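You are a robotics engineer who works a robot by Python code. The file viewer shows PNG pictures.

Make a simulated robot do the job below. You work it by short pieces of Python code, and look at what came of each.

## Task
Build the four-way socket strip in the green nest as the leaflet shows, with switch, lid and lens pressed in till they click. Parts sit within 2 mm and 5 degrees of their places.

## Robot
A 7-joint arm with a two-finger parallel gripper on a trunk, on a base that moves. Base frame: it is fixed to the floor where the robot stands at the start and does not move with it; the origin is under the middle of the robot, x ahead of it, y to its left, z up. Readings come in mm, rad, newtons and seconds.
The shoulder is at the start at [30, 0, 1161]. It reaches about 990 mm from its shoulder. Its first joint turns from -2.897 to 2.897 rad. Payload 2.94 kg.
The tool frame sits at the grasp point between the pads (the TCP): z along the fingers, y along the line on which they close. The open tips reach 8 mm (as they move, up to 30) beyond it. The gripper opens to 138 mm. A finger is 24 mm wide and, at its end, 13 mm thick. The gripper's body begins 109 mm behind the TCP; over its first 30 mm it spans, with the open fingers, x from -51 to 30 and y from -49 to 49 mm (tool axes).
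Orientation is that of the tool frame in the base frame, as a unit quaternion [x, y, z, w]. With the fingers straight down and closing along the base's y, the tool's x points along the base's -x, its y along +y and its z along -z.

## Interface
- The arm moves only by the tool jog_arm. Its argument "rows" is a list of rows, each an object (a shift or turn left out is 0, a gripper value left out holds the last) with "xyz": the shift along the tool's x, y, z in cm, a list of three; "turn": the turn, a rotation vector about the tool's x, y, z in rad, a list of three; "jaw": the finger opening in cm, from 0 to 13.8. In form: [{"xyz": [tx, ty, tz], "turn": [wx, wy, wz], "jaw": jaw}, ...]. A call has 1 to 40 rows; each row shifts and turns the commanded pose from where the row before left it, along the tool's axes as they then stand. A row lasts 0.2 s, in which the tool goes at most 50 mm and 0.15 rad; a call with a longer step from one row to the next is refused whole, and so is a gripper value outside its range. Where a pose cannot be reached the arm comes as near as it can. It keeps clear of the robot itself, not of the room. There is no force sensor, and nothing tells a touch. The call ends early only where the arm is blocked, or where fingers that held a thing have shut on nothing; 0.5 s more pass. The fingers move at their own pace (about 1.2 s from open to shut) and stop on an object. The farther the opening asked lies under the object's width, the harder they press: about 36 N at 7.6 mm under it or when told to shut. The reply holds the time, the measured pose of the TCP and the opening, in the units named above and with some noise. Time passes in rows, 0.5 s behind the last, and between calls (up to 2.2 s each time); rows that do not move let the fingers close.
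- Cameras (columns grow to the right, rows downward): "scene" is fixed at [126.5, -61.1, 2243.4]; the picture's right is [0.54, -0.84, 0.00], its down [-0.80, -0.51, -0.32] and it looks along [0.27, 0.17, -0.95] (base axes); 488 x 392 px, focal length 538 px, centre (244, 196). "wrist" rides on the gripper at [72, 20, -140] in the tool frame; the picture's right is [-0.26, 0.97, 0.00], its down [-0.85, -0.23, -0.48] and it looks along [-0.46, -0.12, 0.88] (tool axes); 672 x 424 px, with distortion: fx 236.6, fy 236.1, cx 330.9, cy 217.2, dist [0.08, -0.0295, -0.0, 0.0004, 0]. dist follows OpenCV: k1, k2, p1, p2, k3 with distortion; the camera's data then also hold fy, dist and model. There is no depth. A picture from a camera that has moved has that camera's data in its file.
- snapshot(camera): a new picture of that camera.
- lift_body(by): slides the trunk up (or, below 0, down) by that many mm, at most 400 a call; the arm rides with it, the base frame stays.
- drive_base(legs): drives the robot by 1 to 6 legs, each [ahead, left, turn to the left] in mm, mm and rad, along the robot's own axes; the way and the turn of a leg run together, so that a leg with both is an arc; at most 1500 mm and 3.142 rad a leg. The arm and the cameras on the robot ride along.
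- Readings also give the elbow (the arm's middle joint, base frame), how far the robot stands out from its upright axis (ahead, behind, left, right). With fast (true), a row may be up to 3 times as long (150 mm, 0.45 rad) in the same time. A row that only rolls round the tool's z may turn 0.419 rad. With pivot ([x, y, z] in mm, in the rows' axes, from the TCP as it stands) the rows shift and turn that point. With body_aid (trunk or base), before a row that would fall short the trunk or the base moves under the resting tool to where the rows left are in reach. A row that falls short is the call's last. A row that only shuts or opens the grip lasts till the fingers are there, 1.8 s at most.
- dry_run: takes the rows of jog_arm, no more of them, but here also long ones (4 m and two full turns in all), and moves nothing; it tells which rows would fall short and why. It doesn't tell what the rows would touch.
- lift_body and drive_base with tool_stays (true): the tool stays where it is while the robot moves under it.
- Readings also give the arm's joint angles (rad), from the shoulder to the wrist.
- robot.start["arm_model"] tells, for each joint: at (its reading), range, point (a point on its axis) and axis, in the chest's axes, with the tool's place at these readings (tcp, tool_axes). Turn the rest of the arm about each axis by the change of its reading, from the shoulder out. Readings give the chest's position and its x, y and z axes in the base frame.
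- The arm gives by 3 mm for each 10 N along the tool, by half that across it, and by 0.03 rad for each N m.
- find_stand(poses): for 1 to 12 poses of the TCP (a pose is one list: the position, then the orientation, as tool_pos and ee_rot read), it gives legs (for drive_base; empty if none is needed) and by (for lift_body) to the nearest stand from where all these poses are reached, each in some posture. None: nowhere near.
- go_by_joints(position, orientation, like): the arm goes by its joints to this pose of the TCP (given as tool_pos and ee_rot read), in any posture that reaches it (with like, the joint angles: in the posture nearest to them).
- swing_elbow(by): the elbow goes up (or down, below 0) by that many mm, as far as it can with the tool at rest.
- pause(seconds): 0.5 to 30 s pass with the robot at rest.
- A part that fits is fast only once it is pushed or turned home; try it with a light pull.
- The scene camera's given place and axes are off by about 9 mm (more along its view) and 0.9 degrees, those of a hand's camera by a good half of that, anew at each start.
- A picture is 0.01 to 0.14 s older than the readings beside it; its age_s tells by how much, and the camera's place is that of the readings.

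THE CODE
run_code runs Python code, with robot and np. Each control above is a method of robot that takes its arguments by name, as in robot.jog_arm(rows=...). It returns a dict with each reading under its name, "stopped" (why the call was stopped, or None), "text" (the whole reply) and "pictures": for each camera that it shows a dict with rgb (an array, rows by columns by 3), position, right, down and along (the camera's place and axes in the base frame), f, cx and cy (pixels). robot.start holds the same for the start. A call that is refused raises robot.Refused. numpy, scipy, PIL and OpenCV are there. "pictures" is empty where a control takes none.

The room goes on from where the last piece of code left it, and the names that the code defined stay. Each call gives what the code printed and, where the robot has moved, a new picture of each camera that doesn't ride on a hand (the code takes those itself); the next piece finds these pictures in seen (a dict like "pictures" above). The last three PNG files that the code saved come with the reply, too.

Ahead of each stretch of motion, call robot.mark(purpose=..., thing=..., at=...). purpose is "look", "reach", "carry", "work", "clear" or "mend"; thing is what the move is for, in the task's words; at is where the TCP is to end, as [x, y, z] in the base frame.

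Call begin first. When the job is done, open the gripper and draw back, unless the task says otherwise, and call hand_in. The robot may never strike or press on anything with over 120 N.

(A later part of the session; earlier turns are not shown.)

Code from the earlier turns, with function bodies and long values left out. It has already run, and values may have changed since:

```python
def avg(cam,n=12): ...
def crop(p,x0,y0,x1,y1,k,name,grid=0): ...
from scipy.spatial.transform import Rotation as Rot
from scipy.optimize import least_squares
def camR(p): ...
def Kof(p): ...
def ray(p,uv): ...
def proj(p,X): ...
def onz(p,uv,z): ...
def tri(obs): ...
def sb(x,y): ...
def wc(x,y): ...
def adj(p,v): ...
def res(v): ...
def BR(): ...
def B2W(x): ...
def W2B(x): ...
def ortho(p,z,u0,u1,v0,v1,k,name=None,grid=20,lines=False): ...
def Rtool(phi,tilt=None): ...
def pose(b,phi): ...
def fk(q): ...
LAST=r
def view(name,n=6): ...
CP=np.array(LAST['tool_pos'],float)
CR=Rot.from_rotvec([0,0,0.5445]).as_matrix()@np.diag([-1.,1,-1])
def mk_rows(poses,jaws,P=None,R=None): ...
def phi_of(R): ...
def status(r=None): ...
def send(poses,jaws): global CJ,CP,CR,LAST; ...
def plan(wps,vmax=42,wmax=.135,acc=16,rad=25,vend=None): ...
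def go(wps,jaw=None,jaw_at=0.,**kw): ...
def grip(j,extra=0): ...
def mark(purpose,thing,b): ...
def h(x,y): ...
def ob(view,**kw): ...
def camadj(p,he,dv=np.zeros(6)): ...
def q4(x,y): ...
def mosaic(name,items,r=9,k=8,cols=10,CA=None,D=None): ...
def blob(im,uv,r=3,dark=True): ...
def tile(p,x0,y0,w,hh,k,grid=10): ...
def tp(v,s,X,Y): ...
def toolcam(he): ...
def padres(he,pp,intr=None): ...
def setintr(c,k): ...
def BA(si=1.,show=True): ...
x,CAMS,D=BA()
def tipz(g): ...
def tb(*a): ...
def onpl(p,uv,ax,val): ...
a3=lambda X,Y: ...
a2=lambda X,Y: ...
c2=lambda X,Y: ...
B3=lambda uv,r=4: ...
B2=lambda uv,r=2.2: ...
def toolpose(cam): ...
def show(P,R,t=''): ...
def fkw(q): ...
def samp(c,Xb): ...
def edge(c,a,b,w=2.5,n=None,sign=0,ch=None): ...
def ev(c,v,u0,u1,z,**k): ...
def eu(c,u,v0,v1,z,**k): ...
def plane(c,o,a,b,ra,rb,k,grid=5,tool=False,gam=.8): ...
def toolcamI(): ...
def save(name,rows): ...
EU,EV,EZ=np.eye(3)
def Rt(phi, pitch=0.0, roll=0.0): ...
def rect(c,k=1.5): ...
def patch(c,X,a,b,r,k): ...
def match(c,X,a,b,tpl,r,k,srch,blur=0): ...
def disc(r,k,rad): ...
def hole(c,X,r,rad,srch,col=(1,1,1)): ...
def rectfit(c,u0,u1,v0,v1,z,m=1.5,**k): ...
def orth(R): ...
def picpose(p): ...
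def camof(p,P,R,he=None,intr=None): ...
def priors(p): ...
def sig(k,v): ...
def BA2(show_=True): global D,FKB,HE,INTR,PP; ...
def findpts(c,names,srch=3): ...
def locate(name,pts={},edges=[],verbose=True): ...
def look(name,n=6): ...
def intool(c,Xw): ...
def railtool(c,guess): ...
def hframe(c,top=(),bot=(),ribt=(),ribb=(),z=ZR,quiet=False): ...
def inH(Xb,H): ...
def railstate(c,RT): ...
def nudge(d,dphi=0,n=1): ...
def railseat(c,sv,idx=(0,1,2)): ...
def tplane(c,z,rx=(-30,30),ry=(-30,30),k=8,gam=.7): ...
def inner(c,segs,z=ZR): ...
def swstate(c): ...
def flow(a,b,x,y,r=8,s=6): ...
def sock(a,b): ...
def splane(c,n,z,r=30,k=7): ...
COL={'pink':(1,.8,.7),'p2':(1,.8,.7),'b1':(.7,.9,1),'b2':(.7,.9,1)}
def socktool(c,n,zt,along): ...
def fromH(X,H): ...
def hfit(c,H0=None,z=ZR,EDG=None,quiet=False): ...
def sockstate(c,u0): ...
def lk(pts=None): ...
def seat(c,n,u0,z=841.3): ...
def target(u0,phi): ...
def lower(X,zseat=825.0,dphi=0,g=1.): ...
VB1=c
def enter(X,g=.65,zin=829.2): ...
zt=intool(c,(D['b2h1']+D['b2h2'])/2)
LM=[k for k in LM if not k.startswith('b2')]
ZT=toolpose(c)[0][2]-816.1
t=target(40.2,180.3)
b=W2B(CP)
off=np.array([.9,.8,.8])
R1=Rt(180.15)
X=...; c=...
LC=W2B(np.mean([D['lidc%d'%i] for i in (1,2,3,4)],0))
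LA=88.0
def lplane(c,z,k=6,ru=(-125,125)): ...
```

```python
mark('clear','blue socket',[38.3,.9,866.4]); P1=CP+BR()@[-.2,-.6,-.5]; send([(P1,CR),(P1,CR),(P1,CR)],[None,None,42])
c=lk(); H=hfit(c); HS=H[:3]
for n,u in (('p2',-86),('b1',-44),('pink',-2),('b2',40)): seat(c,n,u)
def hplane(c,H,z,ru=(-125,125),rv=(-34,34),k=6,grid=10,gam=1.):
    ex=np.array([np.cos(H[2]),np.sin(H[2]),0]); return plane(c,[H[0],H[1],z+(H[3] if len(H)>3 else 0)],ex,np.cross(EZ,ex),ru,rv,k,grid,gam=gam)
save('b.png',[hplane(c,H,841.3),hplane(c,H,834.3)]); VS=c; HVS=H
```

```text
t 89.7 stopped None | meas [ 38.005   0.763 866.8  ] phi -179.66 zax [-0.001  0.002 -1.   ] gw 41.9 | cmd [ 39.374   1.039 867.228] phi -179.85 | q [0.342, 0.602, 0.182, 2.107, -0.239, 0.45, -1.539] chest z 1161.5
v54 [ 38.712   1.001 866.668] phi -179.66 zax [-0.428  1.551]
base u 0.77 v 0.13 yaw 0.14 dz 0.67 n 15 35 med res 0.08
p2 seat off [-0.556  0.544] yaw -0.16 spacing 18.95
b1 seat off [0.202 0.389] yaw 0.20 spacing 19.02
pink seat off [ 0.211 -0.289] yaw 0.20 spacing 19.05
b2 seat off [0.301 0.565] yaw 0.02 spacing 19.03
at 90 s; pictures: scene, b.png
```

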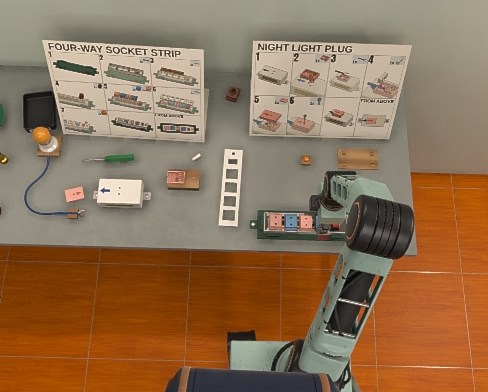

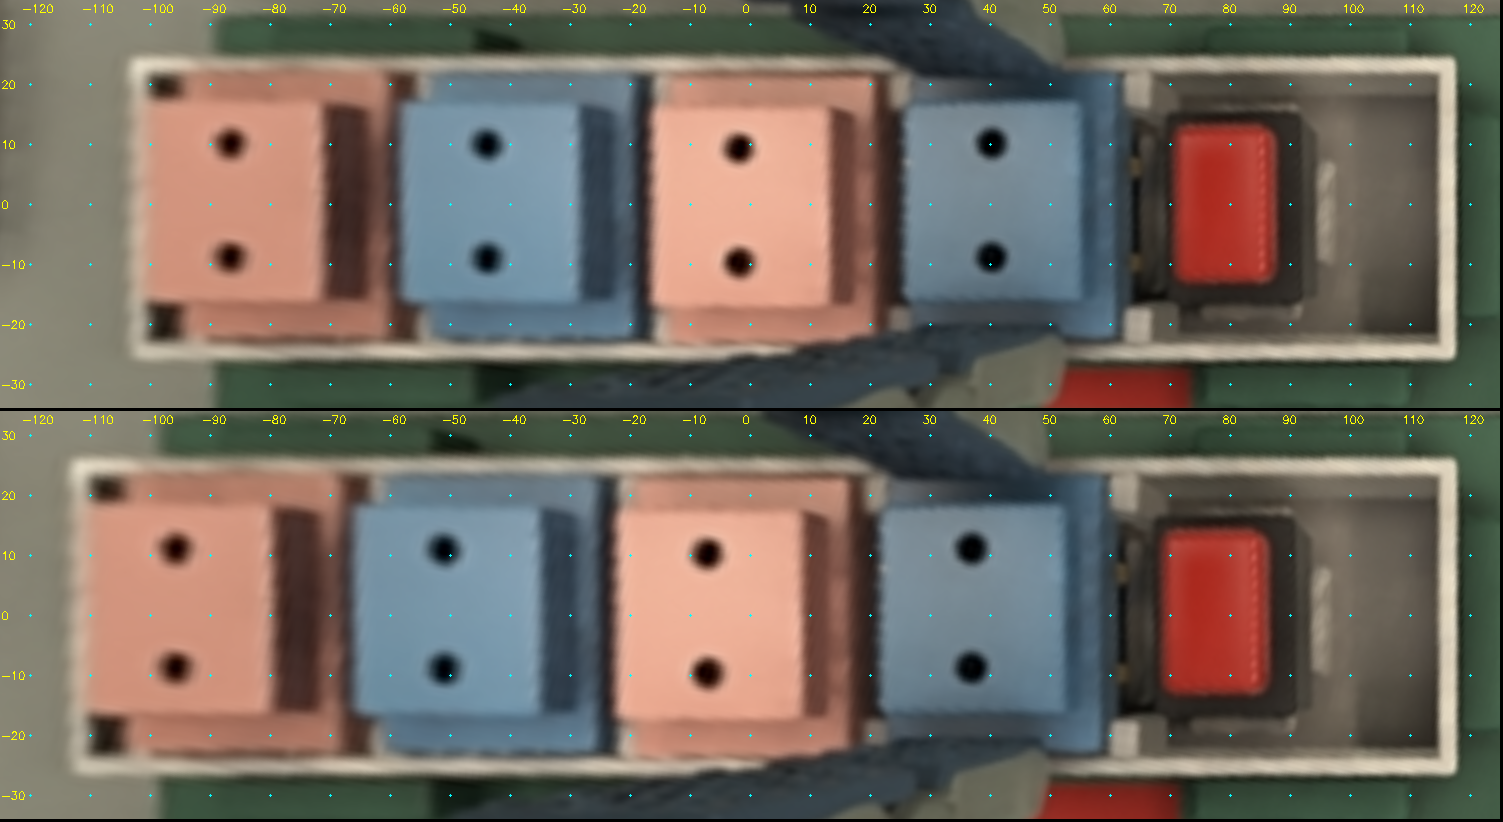

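```python
mark('reach','lid',[-213.9,109.2,831.5]); b=W2B(CP); R1=Rt(87.85)
r=go([([b[0],b[1],897],CR),([-214,109.8,897],R1),([-214,109.8,845],R1),([-214,109.8,833],R1,6)],jaw=70,jaw_at=.9,vmax=42,acc=13)
c=lk(); VL0=c
LID_EDGES=[]
for u in (-86,-44,-2,40):
    LID_EDGES+=[(0,u-15.85,-12,12,-1),(0,u+15.85,-12,12,1),(1,17.75,u-10,u+10,1),(1,-17.75,u-10,u+10,-1),(1,27,u-12,u+12,-1),(1,-27,u-12,u+12,1)]
LID_EDGES+=[(0,-118,-20,20,1),(0,118,-20,20,-1),(1,27,70,110,-1),(1,-27,70,110,1),(0,79-8.7,-9,9,-1),(0,79+8.7,-9,9,1),(1,13.8,74,84,1),(1,-13.8,74,84,-1)]
def lidfit(c,x0,quiet=False):
    """lid's top centre and axes in tool axes; lid +u is tool -x"""
    tc=toolcamI(); tc['f32']=c['f32']; tcb=dict(tc); tcb['position']=B2W(tc['position']); tcb['right'],tcb['down'],tcb['along']=(BR()@camR(tc)).T
    F=np.diag([-1.,1,-1]); x=np.array(x0,float)
    for w in (3,1.2):
        R=Rot.from_rotvec(x[3:]).as_matrix()@F; E=[]
        for ax,val,a,b,sg in LID_EDGES:
            A=np.zeros(3);B=A.copy();A[ax]=B[ax]=val;A[1-ax]=a;B[1-ax]=b; A=x[:3]+R@A;B=x[:3]+R@B;n=R[:,ax]
            uv=proj(tc,[A-3*n,B+3*n,A+3*n,B-3*n])
            if (uv<1).any() or (uv>[670,422]).any(): continue
            try: o=edge(tcb,A,B,w=w,n=n,sign=sg,ch=[.1,.5,.4])
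            except Exception: continue
            if not np.isfinite(o) or abs(o)>w: continue
            t=np.linspace(0,1,9)[:,None]; L=A+t*(B-A)+o*n; I=samp(tcb,L+sg*n*1.5); J=samp(tcb,L-sg*n*1.2)
            if (I-J).mean(1).min()<10 or I.mean(1).min()<120: continue
            E.append((ax,val,ray(tc,proj(tc,(A+B)/2+o*n))[0]))
        AX=np.array([e[0] for e in E]); VAL=np.array([e[1] for e in E]); RY=np.array([e[2] for e in E])
        def f(y):
            R=Rot.from_rotvec(y[3:]).as_matrix()@F; o=R.T@(tc['position']-y[:3]); r=RY@R; X=o+r*(-o[2]/r[:,2])[:,None]
            return np.r_[(X[np.arange(len(E)),AX]-VAL)/.12,(y[3]-x0[3])/.004]
        o=least_squares(f,x,loss='cauchy',f_scale=1.5,x_scale=[1,1,1,.01,.01,.01]); x=o.x
    if not quiet: print('lid in tool',x[:3],'rot deg',np.degrees(x[3:]),'n',len(E),'med %.2f'%(np.median(np.abs(o.fun))*.12))
    return x
LX=lidfit(c,np.r_[intool(c,B2W([-213.9,109.2,807.2])),0,0,0]); P,R=toolpose(c); print(W2B(P+R@LX[:3]))
crop(c,0,0,672,424,2,'a.png',40)
```

```text
t 94.0 stopped None | meas [-215.843  108.863  832.3  ] phi 88.01 zax [-0.005 -0.003 -1.   ] gw 70.2 | cmd [-214.   109.8  833. ] phi 87.85 | q [-0.456, 0.904, -0.18, 1.587, 0.232, 0.672, 0.208] chest z 1160.9
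v55 [-215.233  108.586  832.009] phi 88.03 zax [-3.746 -1.811]
lid in tool [-0.925 -1.646 25.747] rot deg [-0.113 -0.325  0.155] n 29 med 0.09
[-213.652  109.407  806.254]
at 94 s; pictures: scene, a.png
```

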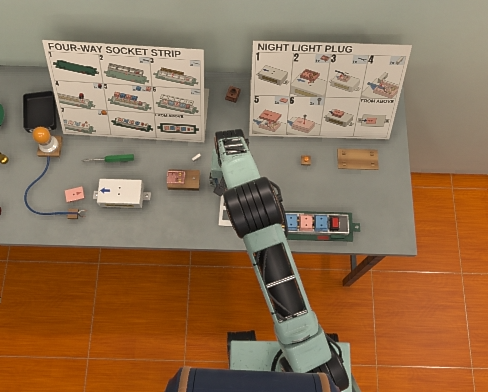

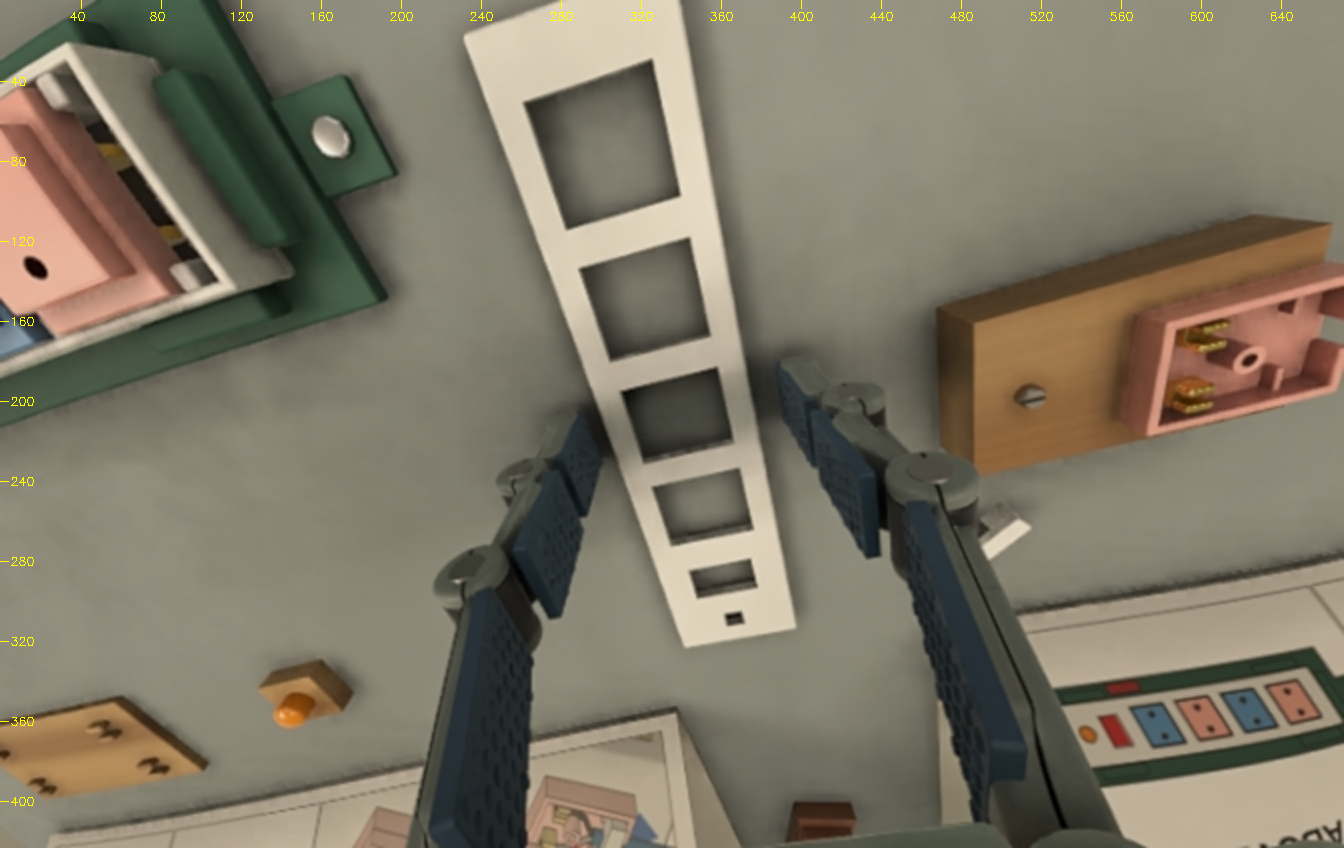

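```python
P1=CP+BR()@[.9,0,-.9]; send([(P1,CR),(P1,CR)],[None,45])
c=lk(); LX=lidfit(c,LX*[1,0,1,1,1,1]); VL1=c
crop(c,200,0,480,340,3,'a.png',40)
```

```text
t 94.9 stopped None | meas [-213.652  109.431  831.2  ] phi 88.01 zax [-0.005 -0.003 -1.   ] gw 54.1 | cmd [-213.1  109.8  832.1] phi 87.85 | q [-0.452, 0.904, -0.178, 1.588, 0.232, 0.672, 0.204] chest z 1160.9
v56 [-213.636  108.954  831.411] phi 88.08 zax [-4.102 -1.776]
lid in tool [-0.487 -0.075 25.721] rot deg [-0.187 -0.558  0.081] n 28 med 0.13
at 95 s; pictures: scene, a.png
```

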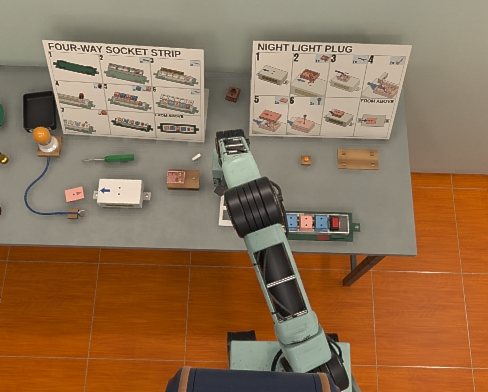

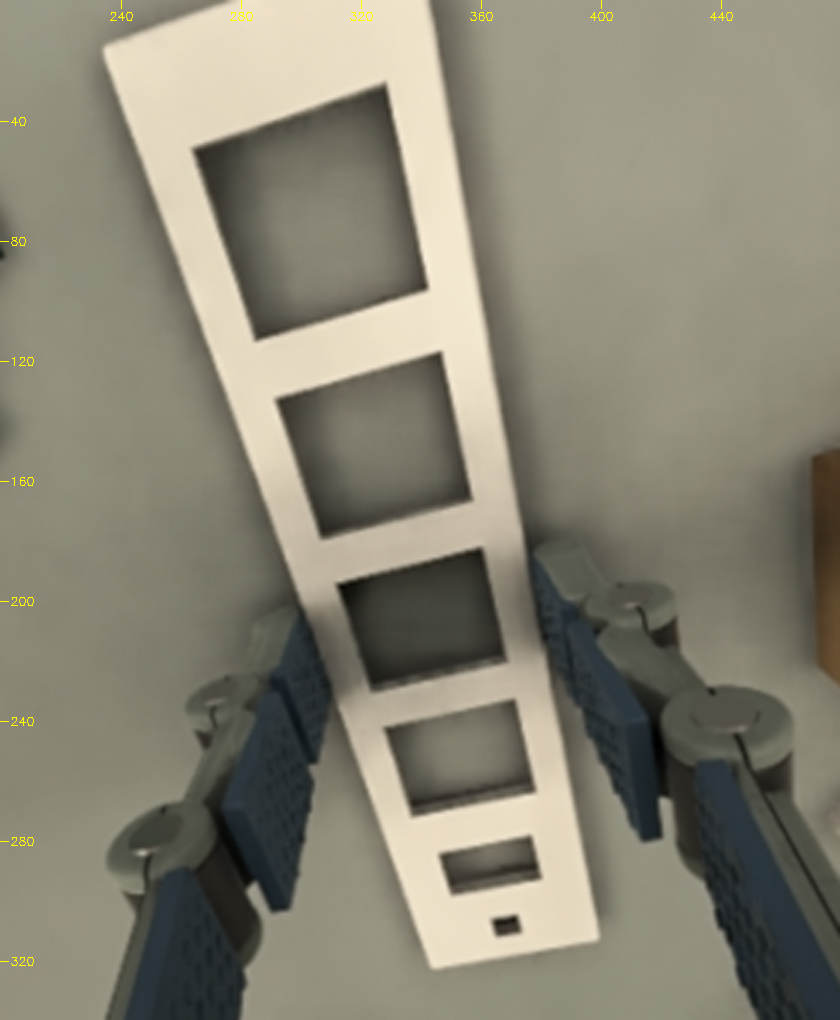

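```python
mark('carry','lid',[0,.7,862.5]); b=W2B(CP); R1=Rt(.1,-.2)
r=go([([b[0],b[1],908],CR),([.6,1.1,908],R1),([.6,1.1,884],R1),([.6,1.1,873.5],R1,5)],vmax=36,acc=11,wmax=.12)
c=lk(); LX=lidfit(c,LX)
SOFF={'p2':(-86.6,.53),'b1':(-43.8,.37),'pink':(-1.75,-.3),'b2':(40.3,.57)}
def lidstate(c,LX,zs=841.3):
    P,R=toolpose(c); ob_=[]
    for n,(u,v) in SOFF.items():
        for s in (1,-1):
            uv,sc=hole(c,fromH([u,v+9.5*s,zs],HS),4,2.4,3,COL[n])
            if sc>.75: ob_.append(([u,v+9.5*s,zs],uv))
    A=np.array([o[0] for o in ob_]); UV=np.array([o[1] for o in ob_])
    def pts(x,A): return fromH(A,x)+np.outer(x[3]+x[4]*A[:,0],EZ)
    o=least_squares(lambda x:np.r_[(proj(c,B2W(pts(x,A)))-UV).ravel()/.1,x[3]/.6,x[4]/.002],np.r_[HS,0,0],x_scale=[1,1,.01,1,.01]); H=o.x
    print('base',H[:2],'yaw %.2f dz %.2f'%(np.degrees(H[2]),H[3]),'n',len(A),'rms %.2f'%(np.sqrt((o.fun**2).mean())*.1))
    RL=Rot.from_rotvec(LX[3:]).as_matrix()@np.diag([-1.,1,-1]); out=[]
    for u in (-118,-86,-2,79,118):
        X=inH(W2B(P+R@(LX[:3]+RL@[u,0,0])),H)-[u,0,H[3]+H[4]*u]; out.append(X); print('  lid top at u',u,X)
    return np.array(out),H
LO,H=lidstate(c,LX)
save('a.png',[[tile(c,200,0,280,340,3,20)]]); save('b.png',[hplane(c,H,841.3)])
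```

```text
t 99.6 stopped None | meas [ -1.086   1.377 872.9  ] phi 0.44 zax [ 0.007 -0.    -1.   ] gw 54.1 | cmd [  0.6   1.1 873.5] phi 0.10 | q [-0.365, 0.644, -0.527, 2.122, 0.621, 0.531, 0.949] chest z 1160.9
v57 [ -0.61    1.204 872.282] phi 0.47 zax [ 7.509 -1.079]
lid in tool [-0.435  0.01  25.431] rot deg [-0.3   -0.142  0.117] n 31 med 0.11
base [0.346 0.797] yaw 0.18 dz 0.86 n 8 rms 0.07
  lid top at u -118 [ -0.322   0.035 844.629]
  lid top at u -86 [ -0.324   0.133 845.001]
  lid top at u -2 [ -0.329   0.389 845.976]
  lid top at u 79 [ -0.333   0.636 846.916]
  lid top at u 118 [ -0.335   0.755 847.368]
at 100 s; pictures: scene, a.png, b.png
```

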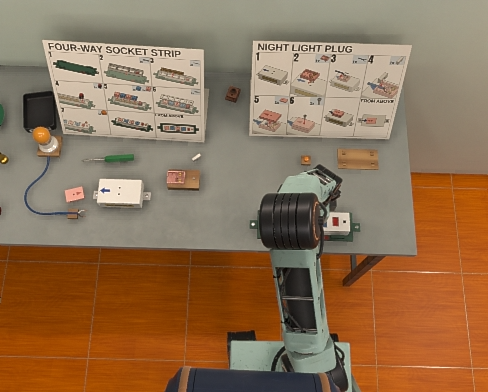

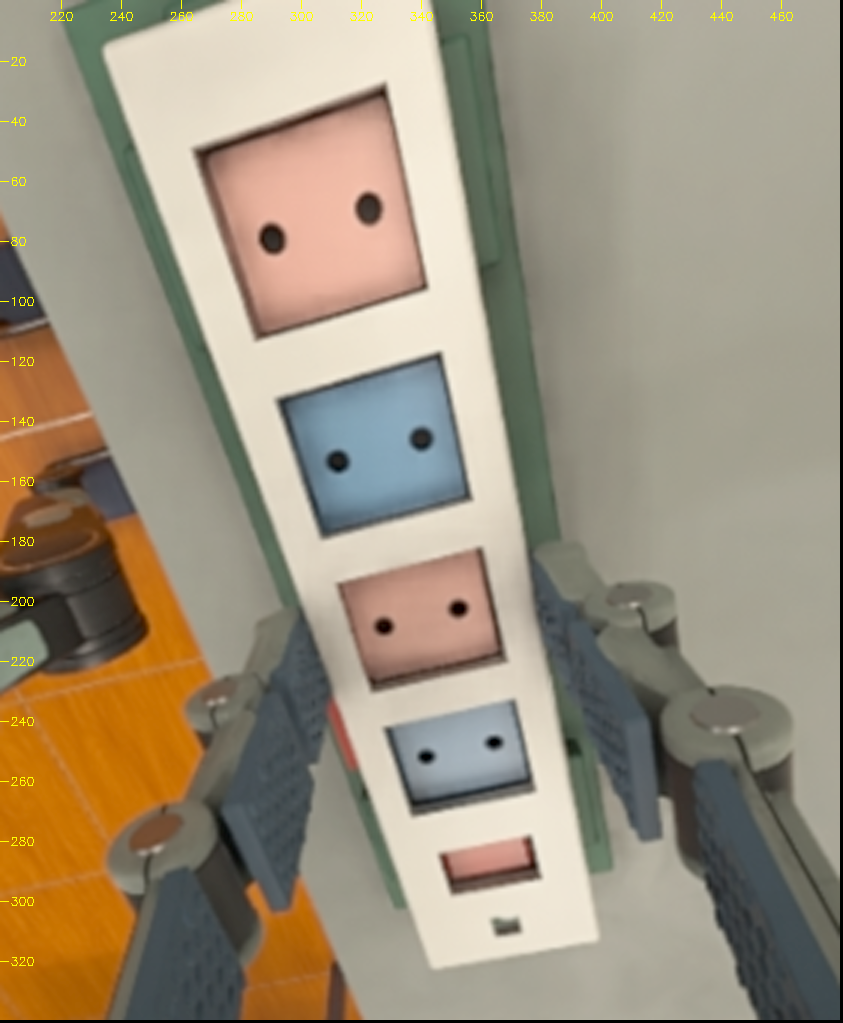

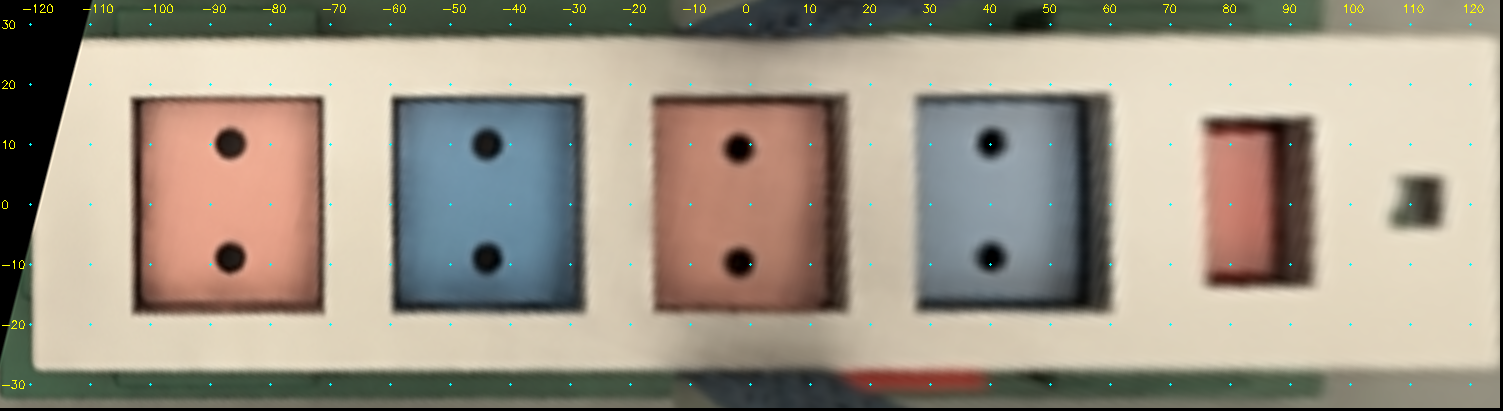

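```python
b=W2B(CP)
send([(B2W(b+[0,-.15,-.9]),Rt(.0,-.2)),(B2W(b+[0,-.2,-2.4]),Rt(-.03,-.1)),(B2W(b+[0,-.2,-4.2]),Rt(-.03,.15)),(B2W(b+[0,-.2,-5.6]),Rt(-.03,.35))],[None]*4)
c=lk(); LX=lidfit(c,LX); LO,H=lidstate(c,LX)
save('b.png',[hplane(c,H,841.3)])
```

```text
t 100.6 stopped None | meas [ -1.239  -0.854 870.4  ] phi -0.07 zax [-0.005  0.004 -1.   ] gw 54.1 | cmd [  0.6   0.9 867.9] phi -0.03 | q [-0.34, 0.642, -0.511, 2.128, 0.641, 0.522, 0.932] chest z 1161.1
v58 [ -0.098  -0.595 870.494] phi -0.12 zax [-4.763  3.766]
lid in tool [-0.423  0.024 25.394] rot deg [-0.385 -0.131  0.101] n 31 med 0.08
base [ 0.683 -0.387] yaw 0.05 dz 0.77 n 8 rms 0.15
  lid top at u -118 [ -0.478   0.477 844.443]
  lid top at u -86 [ -0.478   0.324 844.412]
  lid top at u -2 [ -0.48   -0.08  844.331]
  lid top at u 79 [ -0.481  -0.469 844.253]
  lid top at u 118 [ -0.481  -0.656 844.215]
at 101 s; pictures: scene, b.png
```

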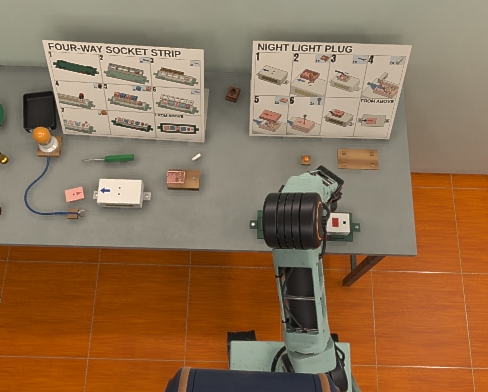

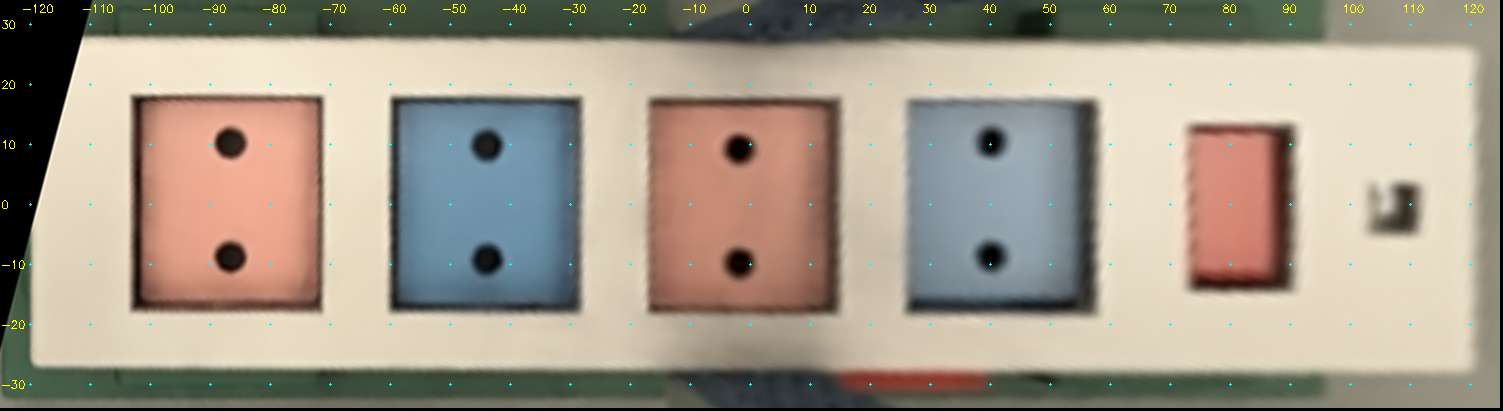

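```python
b=W2B(CP)
send([(B2W(b+[0,-.3,2.0]),Rt(.1,.3)),(B2W(b+[.3,-.3,2.0]),Rt(.2,.3))],[None]*2)
c=lk(); LX=lidfit(c,LX); LO,H=lidstate(c,LX)
save('b.png',[hplane(c,H,841.3)])
```

```text
t 101.2 stopped None | meas [ -1.117  -1.042 870.4  ] phi 0.44 zax [-0.001  0.002 -1.   ] gw 54.1 | cmd [  0.9   0.6 869.9] phi 0.20 | q [-0.344, 0.642, -0.511, 2.128, 0.634, 0.524, 0.93] chest z 1160.9
v59 [ -0.367  -0.399 870.047] phi 0.44 zax [-2.197  1.505]
lid in tool [-0.411  0.026 25.362] rot deg [-0.455 -0.116  0.106] n 31 med 0.07
base [0.362 0.002] yaw 0.15 dz 0.35 n 8 rms 0.16
  lid top at u -118 [ -0.374  -0.705 844.224]
  lid top at u -86 [ -0.374  -0.604 844.254]
  lid top at u -2 [ -0.374  -0.339 844.332]
  lid top at u 79 [ -0.375  -0.084 844.408]
  lid top at u 118 [ -0.375   0.039 844.445]
at 101 s; pictures: scene, b.png
```

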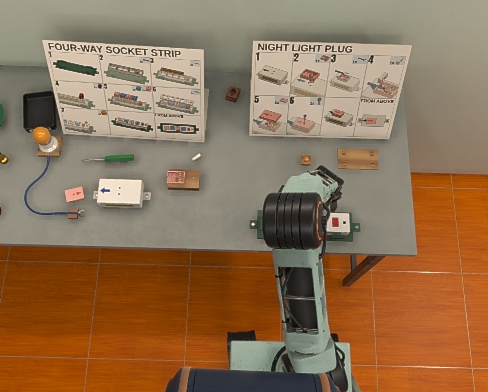

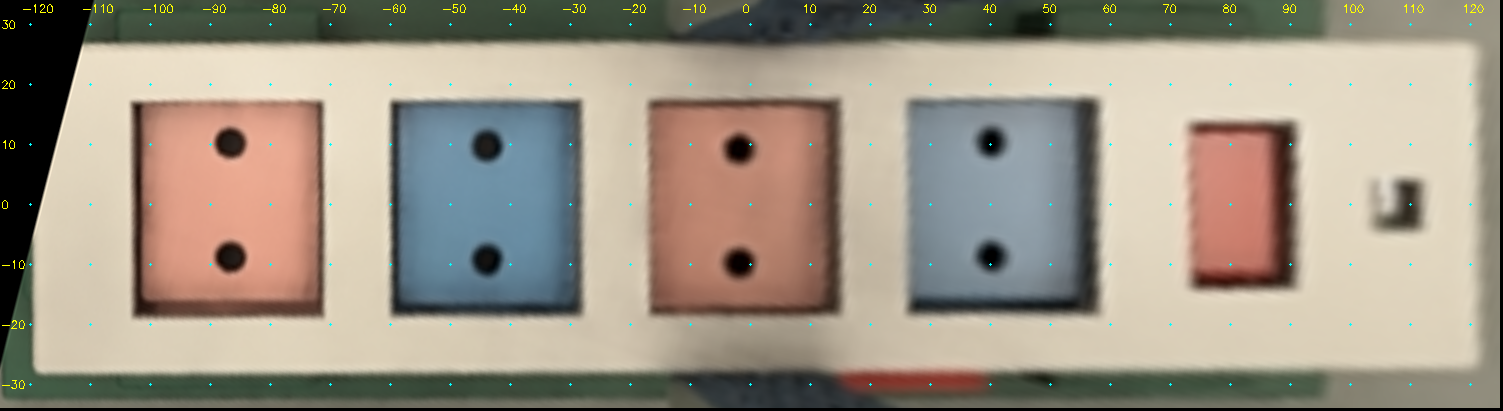

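```python
nudge([.15,.6,-.6])
c=lk(); LX=lidfit(c,LX); LO,H=lidstate(c,LX)
save('b.png',[hplane(c,H,841.3)])
```

```text
t 101.4 stopped None | meas [ -1.117  -1.042 870.4  ] phi 0.44 zax [-0.001  0.002 -1.   ] gw 54.1 | cmd [  1.05   1.2  869.3 ] phi 0.20 | q [-0.344, 0.642, -0.511, 2.128, 0.635, 0.522, 0.929] chest z 1160.9
v60 [ -0.212  -0.08  870.041] phi 0.46 zax [-2.087  2.053]
lid in tool [-0.405  0.024 25.343] rot deg [-0.52  -0.109  0.108] n 31 med 0.07
base [0.532 0.35 ] yaw 0.11 dz 0.33 n 8 rms 0.17
  lid top at u -118 [ -0.392  -0.839 844.243]
  lid top at u -86 [ -0.393  -0.707 844.277]
  lid top at u -2 [ -0.393  -0.358 844.366]
  lid top at u 79 [ -0.394  -0.023 844.453]
  lid top at u 118 [ -0.394   0.139 844.494]
at 101 s; pictures: scene, b.png
```

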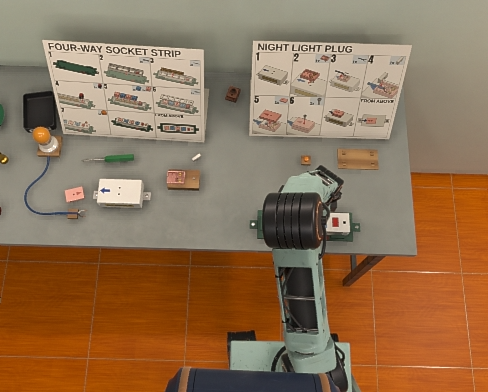

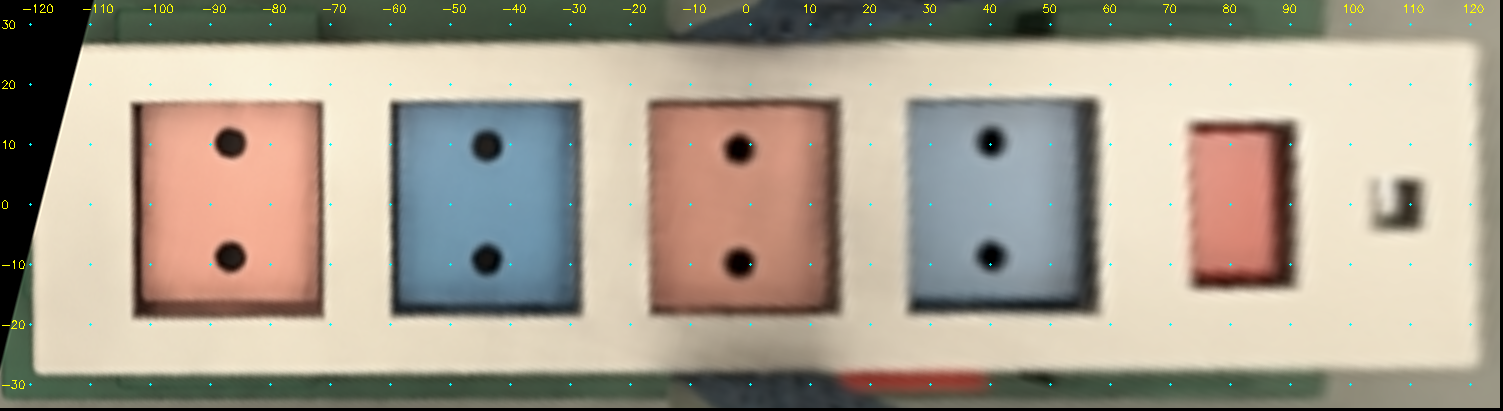

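```python
send([(B2W([1.0,.7,871.3]),Rt(.12,.3))],[None])
c=lk(); LX=lidfit(c,LX); LO,H=lidstate(c,LX)
save('b.png',[hplane(c,H,841.3)])
```

```text
t 101.9 stopped None | meas [ -0.361   0.834 870.7  ] phi 0.44 zax [-0.005  0.001 -1.   ] gw 54.1 | cmd [  1.    0.7 871.3] phi 0.12 | q [-0.342, 0.639, -0.511, 2.128, 0.634, 0.527, 0.927] chest z 1160.9
v61 [ -0.444   0.129 870.62 ] phi 0.50 zax [-5.958  0.589]
lid in tool [-0.431  0.026 25.384] rot deg [-0.571 -0.117  0.103] n 31 med 0.08
base [0.362 0.738] yaw 0.11 dz 0.24 n 8 rms 0.17
  lid top at u -118 [ -0.525  -1.138 845.265]
  lid top at u -86 [ -0.526  -0.982 845.193]
  lid top at u -2 [ -0.528  -0.572 845.002]
  lid top at u 79 [ -0.529  -0.177 844.818]
  lid top at u 118 [ -0.53    0.013 844.73 ]
at 102 s; pictures: scene, b.png
```

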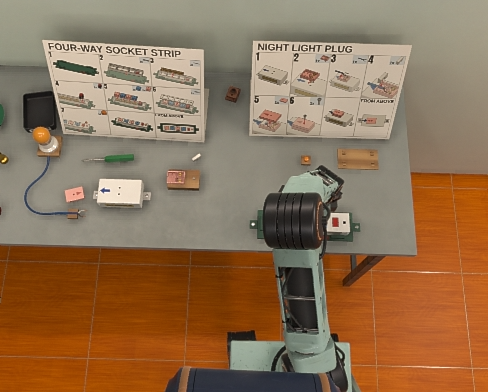

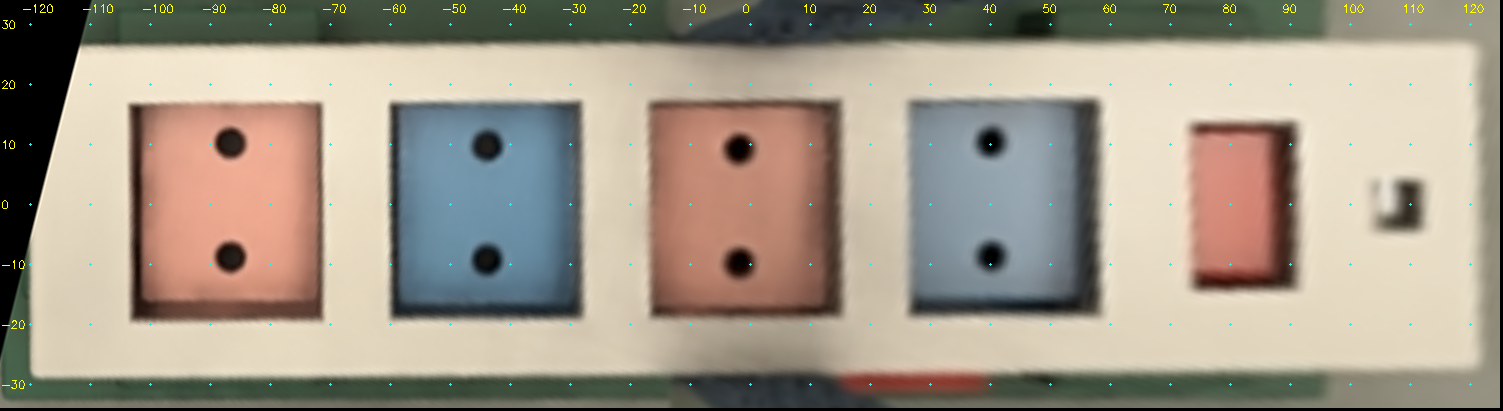

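```python
def windows(c,LX,H):
    P,R=toolpose(c); RL=Rot.from_rotvec(LX[3:]).as_matrix()@np.diag([-1.,1,-1])
    for (n,(u,v)),u0 in zip(SOFF.items(),(-86,-44,-2,40)):
        X=[]
        for s in (1,-1):
            z=841.3+H[3]+H[4]*u; uv,sc=hole(c,fromH([u,v+9.5*s,z],H),4,2.4,3,COL[n]); X.append(RL.T@(R.T@(onz(c,uv,z)[0]-P)-LX[:3]))
        d=X[0]-X[1]; print('  ',n,'socket minus window',(X[0]+X[1])/2-[u0,0,0],'yaw %.2f'%(np.degrees(np.arctan2(d[1],d[0]))-90))
windows(c,LX,H)
send([(B2W([1.3,1.35,871.3]),Rt(.04,.3))],[None])
c=lk(); LX=lidfit(c,LX); LO,H=lidstate(c,LX); windows(c,LX,H)
save('b.png',[hplane(c,H,841.3)])
```

```text
p2 socket minus window [-0.048  1.592 -3.909] yaw -0.21
   b1 socket minus window [ 0.765  0.897 -3.804] yaw -0.44
   pink socket minus window [ 0.8    0.123 -3.701] yaw -0.12
   b2 socket minus window [ 0.798  1.085 -3.616] yaw -0.13
t 102.3 stopped None | meas [  0.42    1.767 870.9  ] phi 0.44 zax [-0.005  0.001 -1.   ] gw 54.1 | cmd [  1.3    1.35 871.3 ] phi 0.04 | q [-0.34, 0.641, -0.511, 2.124, 0.634, 0.529, 0.929] chest z 1160.9
v62 [  0.53    1.597 870.965] phi 0.44 zax [-5.337  1.499]
lid in tool [-0.432 -0.023 25.396] rot deg [-0.67  -0.118  0.12 ] n 31 med 0.10
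base [1.265 1.162] yaw 0.07 dz 0.50 n 8 rms 0.16
  lid top at u -118 [ -0.436  -0.043 845.365]
  lid top at u -86 [ -0.437   0.092 845.285]
  lid top at u -2 [ -0.438   0.446 845.076]
  lid top at u 79 [ -0.439   0.787 844.874]
  lid top at u 118 [ -0.44    0.951 844.777]
   p2 socket minus window [-0.138  0.505 -3.992] yaw -0.31
   b1 socket minus window [ 0.651 -0.15  -3.877] yaw -0.23
   pink socket minus window [ 0.703 -0.92  -3.762] yaw -0.11
   b2 socket minus window [ 0.719  0.093 -3.671] yaw 0.01
at 102 s; pictures: scene, b.png
```

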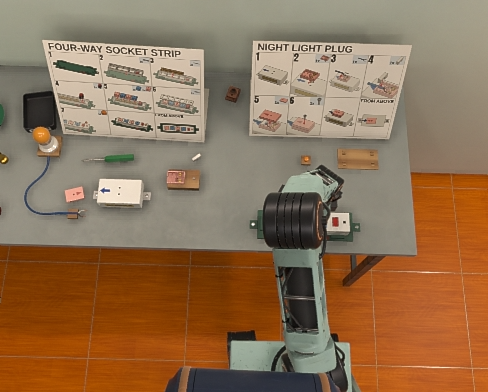

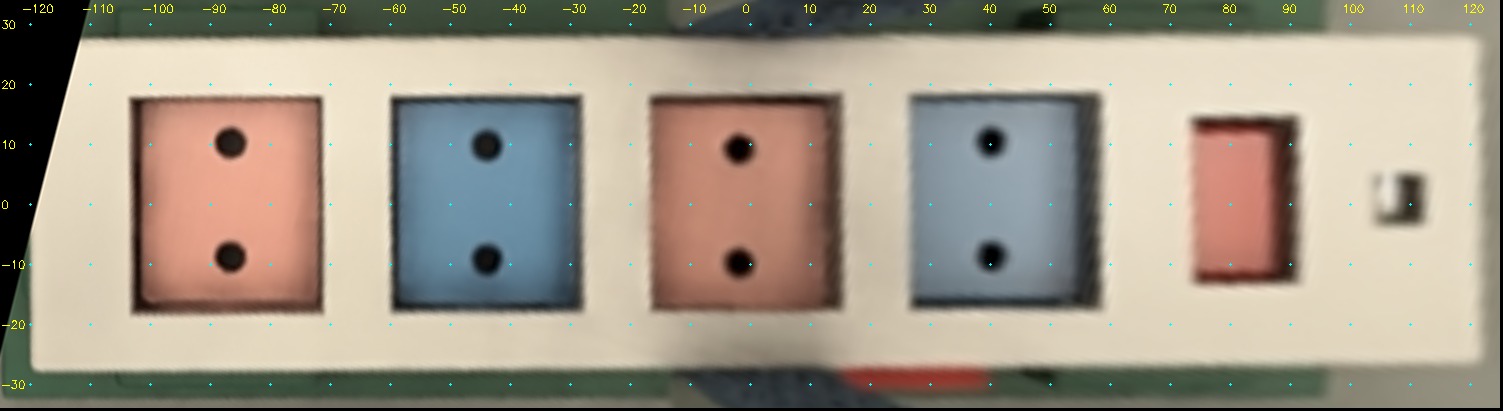

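```python
send([(B2W([1.55,1.2,870.5]),Rt(-.02,.3)),(B2W([1.55,1.2,868.8]),Rt(-.02,.3))],[None]*2)
c=lk(); LX=lidfit(c,np.r_[LX[:3],-.004,LX[4:]]); LO,H=lidstate(c,LX); windows(c,LX,H)
save('b.png',[hplane(c,H,841.3)])
```

```text
t 102.9 stopped None | meas [  1.418   1.295 869.8  ] phi -0.07 zax [-0.003  0.005 -1.   ] gw 54.1 | cmd [  1.55   1.2  868.8 ] phi -0.02 | q [-0.342, 0.644, -0.513, 2.128, 0.637, 0.522, 0.934] chest z 1161.0
v63 [  1.264   0.495 869.972] phi -0.08 zax [-2.386  3.161]
lid in tool [-0.304  0.034 25.339] rot deg [-0.322 -0.149  0.102] n 31 med 0.09
base [0.955 0.756] yaw 0.09 dz 0.27 n 8 rms 0.16
  lid top at u -118 [  0.553   0.407 844.318]
  lid top at u -86 [  0.553   0.257 844.329]
  lid top at u -2 [  0.552  -0.138 844.358]
  lid top at u 79 [  0.551  -0.52  844.385]
  lid top at u 118 [  0.551  -0.703 844.399]
   p2 socket minus window [-1.144  0.36  -3.032] yaw 0.26
   b1 socket minus window [-0.351  0.078 -3.044] yaw 0.26
   pink socket minus window [-0.322 -0.294 -3.055] yaw 0.41
   b2 socket minus window [-0.267  1.067 -3.081] yaw 0.12
at 103 s; pictures: scene, b.png
```

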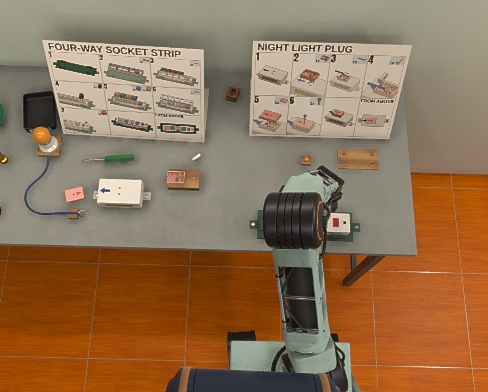

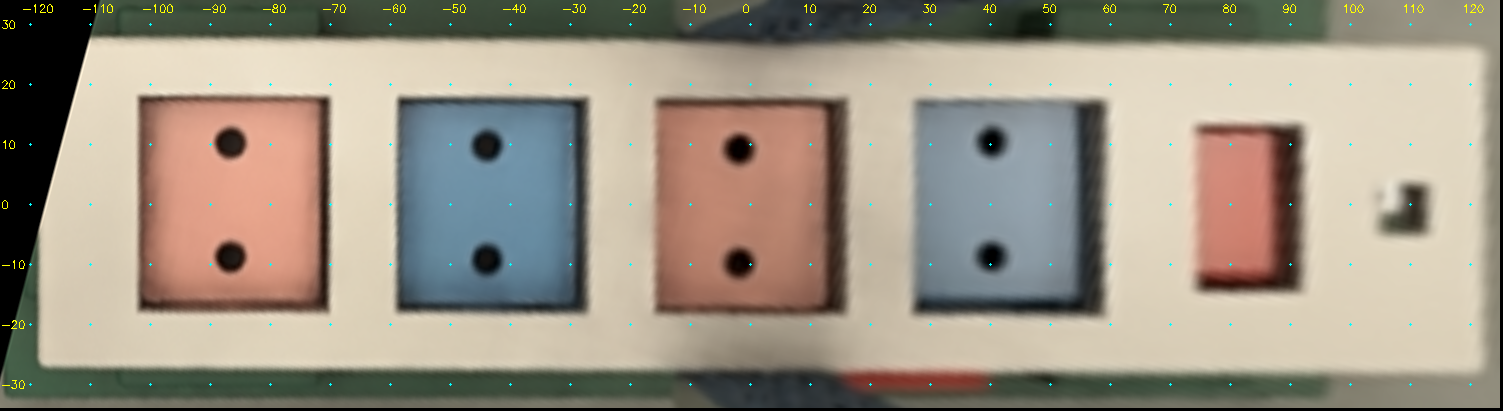

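```python
send([(B2W([1.0,1.2,871.5]),Rt(-.02,.0)),(B2W([.95,1.2,871.0]),Rt(-.02,-.7)),(B2W([.95,1.2,869.0]),Rt(-.02,-1.2))],[None]*3)
c=lk(); LX=lidfit(c,np.r_[LX[:3],-.004,LX[4:]]); LO,H=lidstate(c,LX); windows(c,LX,H)
save('b.png',[hplane(c,H,841.3)])
```

```text
t 103.7 stopped None | meas [ -0.6     0.626 871.   ] phi 0.03 zax [ 0.007  0.004 -1.   ] gw 54.1 | cmd [  0.95   1.2  869.  ] phi -0.02 | q [-0.36, 0.644, -0.524, 2.128, 0.628, 0.52, 0.949] chest z 1161.0
v64 [  0.393   0.878 870.855] phi 0.02 zax [8.37  3.188]
lid in tool [-0.326  0.032 25.353] rot deg [-0.333 -0.15   0.105] n 31 med 0.10
base [0.576 1.072] yaw 0.07 dz 0.58 n 8 rms 0.19
  lid top at u -118 [  0.363   0.232 843.156]
  lid top at u -86 [  0.361   0.147 843.635]
  lid top at u -2 [  0.355  -0.076 844.894]
  lid top at u 79 [  0.35   -0.292 846.109]
  lid top at u 118 [  0.348  -0.396 846.693]
   p2 socket minus window [-1.011  0.485 -2.327] yaw 0.14
   b1 socket minus window [-0.113  0.088 -2.966] yaw 0.08
   pink socket minus window [-0.121 -0.37  -3.591] yaw 0.30
   b2 socket minus window [-0.199  0.935 -4.232] yaw -0.16
at 104 s; pictures: scene, b.png
```

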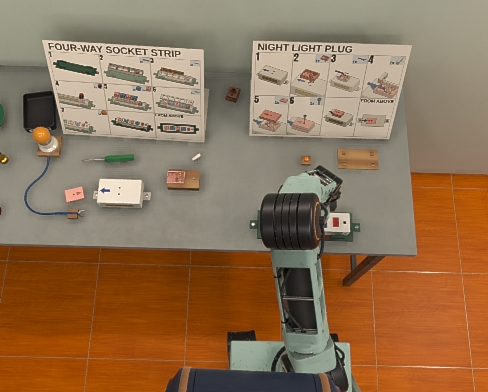

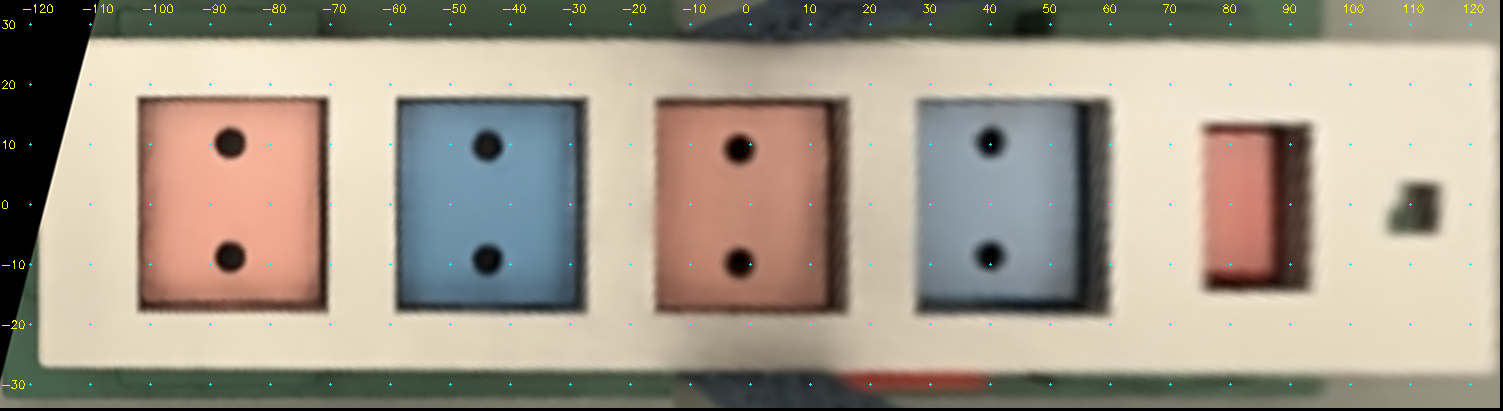

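```python
nudge([-1.0,.25,0],n=2)
c=lk(); LX=lidfit(c,np.r_[LX[:3],-.004,LX[4:]]); LO,H=lidstate(c,LX); windows(c,LX,H)
save('b.png',[hplane(c,H,841.3)])
```

```text
t 104.2 stopped None | meas [ -0.807   0.865 870.8  ] phi -0.07 zax [ 0.019  0.004 -1.   ] gw 54.1 | cmd [ -0.05   1.45 869.  ] phi -0.02 | q [-0.374, 0.646, -0.531, 2.129, 0.623, 0.517, 0.962] chest z 1160.9
v65 [ -0.258   0.745 870.448] phi -0.05 zax [17.997  2.881]
lid in tool [-0.373  0.031 25.337] rot deg [-0.311 -0.095  0.108] n 30 med 0.10
base [0.855 0.986] yaw 0.11 dz 0.50 n 8 rms 0.19
  lid top at u -118 [ -0.261   0.404 842.296]
  lid top at u -86 [ -0.267   0.257 842.928]
  lid top at u -2 [ -0.284  -0.127 844.586]
  lid top at u 79 [ -0.301  -0.498 846.184]
  lid top at u 118 [ -0.309  -0.676 846.954]
   p2 socket minus window [-0.352  0.396 -1.625] yaw 0.23
   b1 socket minus window [ 0.378  0.046 -2.465] yaw 0.20
   pink socket minus window [ 0.558 -0.314 -3.295] yaw 0.44
   b2 socket minus window [ 0.446  1.082 -4.133] yaw 0.11
at 104 s; pictures: scene, b.png
```

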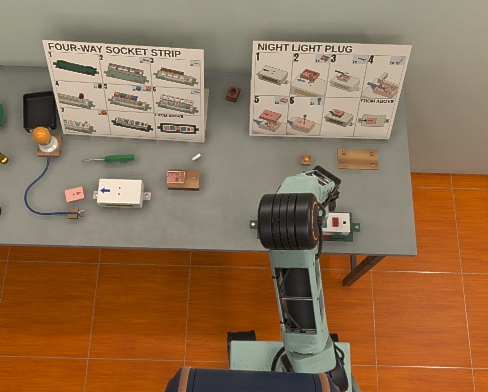

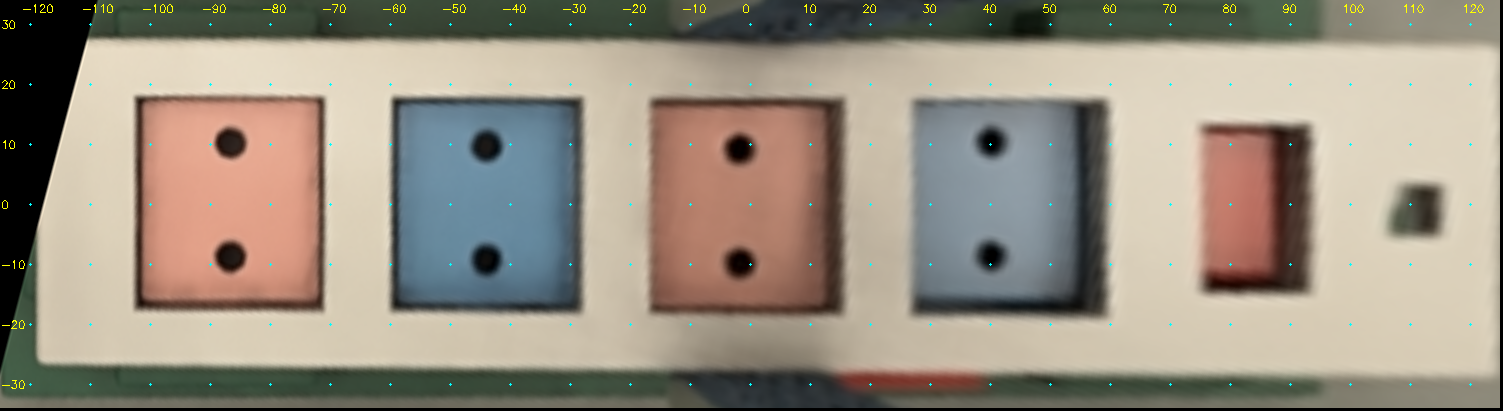

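```python
send([(B2W([.05,1.6,868.8]),Rt(.2,-1.2)),(B2W([.05,1.6,867.4]),Rt(.2,-1.1))],[None]*2)
c=lk(); LX=lidfit(c,np.r_[LX[:3],-.004,LX[4:]]); LO,H=lidstate(c,LX); windows(c,LX,H)
save('b.png',[hplane(c,H,841.3)])
```

```text
t 104.7 stopped None | meas [ -0.757   0.951 870.6  ] phi 0.03 zax [ 0.015  0.002 -1.   ] gw 54.1 | cmd [  0.05   1.6  867.4 ] phi 0.20 | q [-0.37, 0.648, -0.529, 2.128, 0.623, 0.518, 0.96] chest z 1161.0
v66 [  0.062   0.633 870.018] phi -0.00 zax [15.914  1.215]
lid in tool [-0.38   0.031 25.36 ] rot deg [-0.318 -0.088  0.106] n 31 med 0.09
base [1.178 0.818] yaw 0.12 dz 0.17 n 8 rms 0.20
  lid top at u -118 [ -0.314   0.358 842.444]
  lid top at u -86 [ -0.32    0.228 843.001]
  lid top at u -2 [ -0.333  -0.115 844.463]
  lid top at u 79 [ -0.346  -0.445 845.873]
  lid top at u 118 [ -0.352  -0.604 846.551]
   p2 socket minus window [-0.289  0.433 -1.699] yaw 0.22
   b1 socket minus window [ 0.404  0.045 -2.44 ] yaw 0.20
   pink socket minus window [ 0.659 -0.313 -3.173] yaw 0.34
   b2 socket minus window [ 0.48   1.053 -3.91 ] yaw 0.23
at 105 s; pictures: scene, b.png
```

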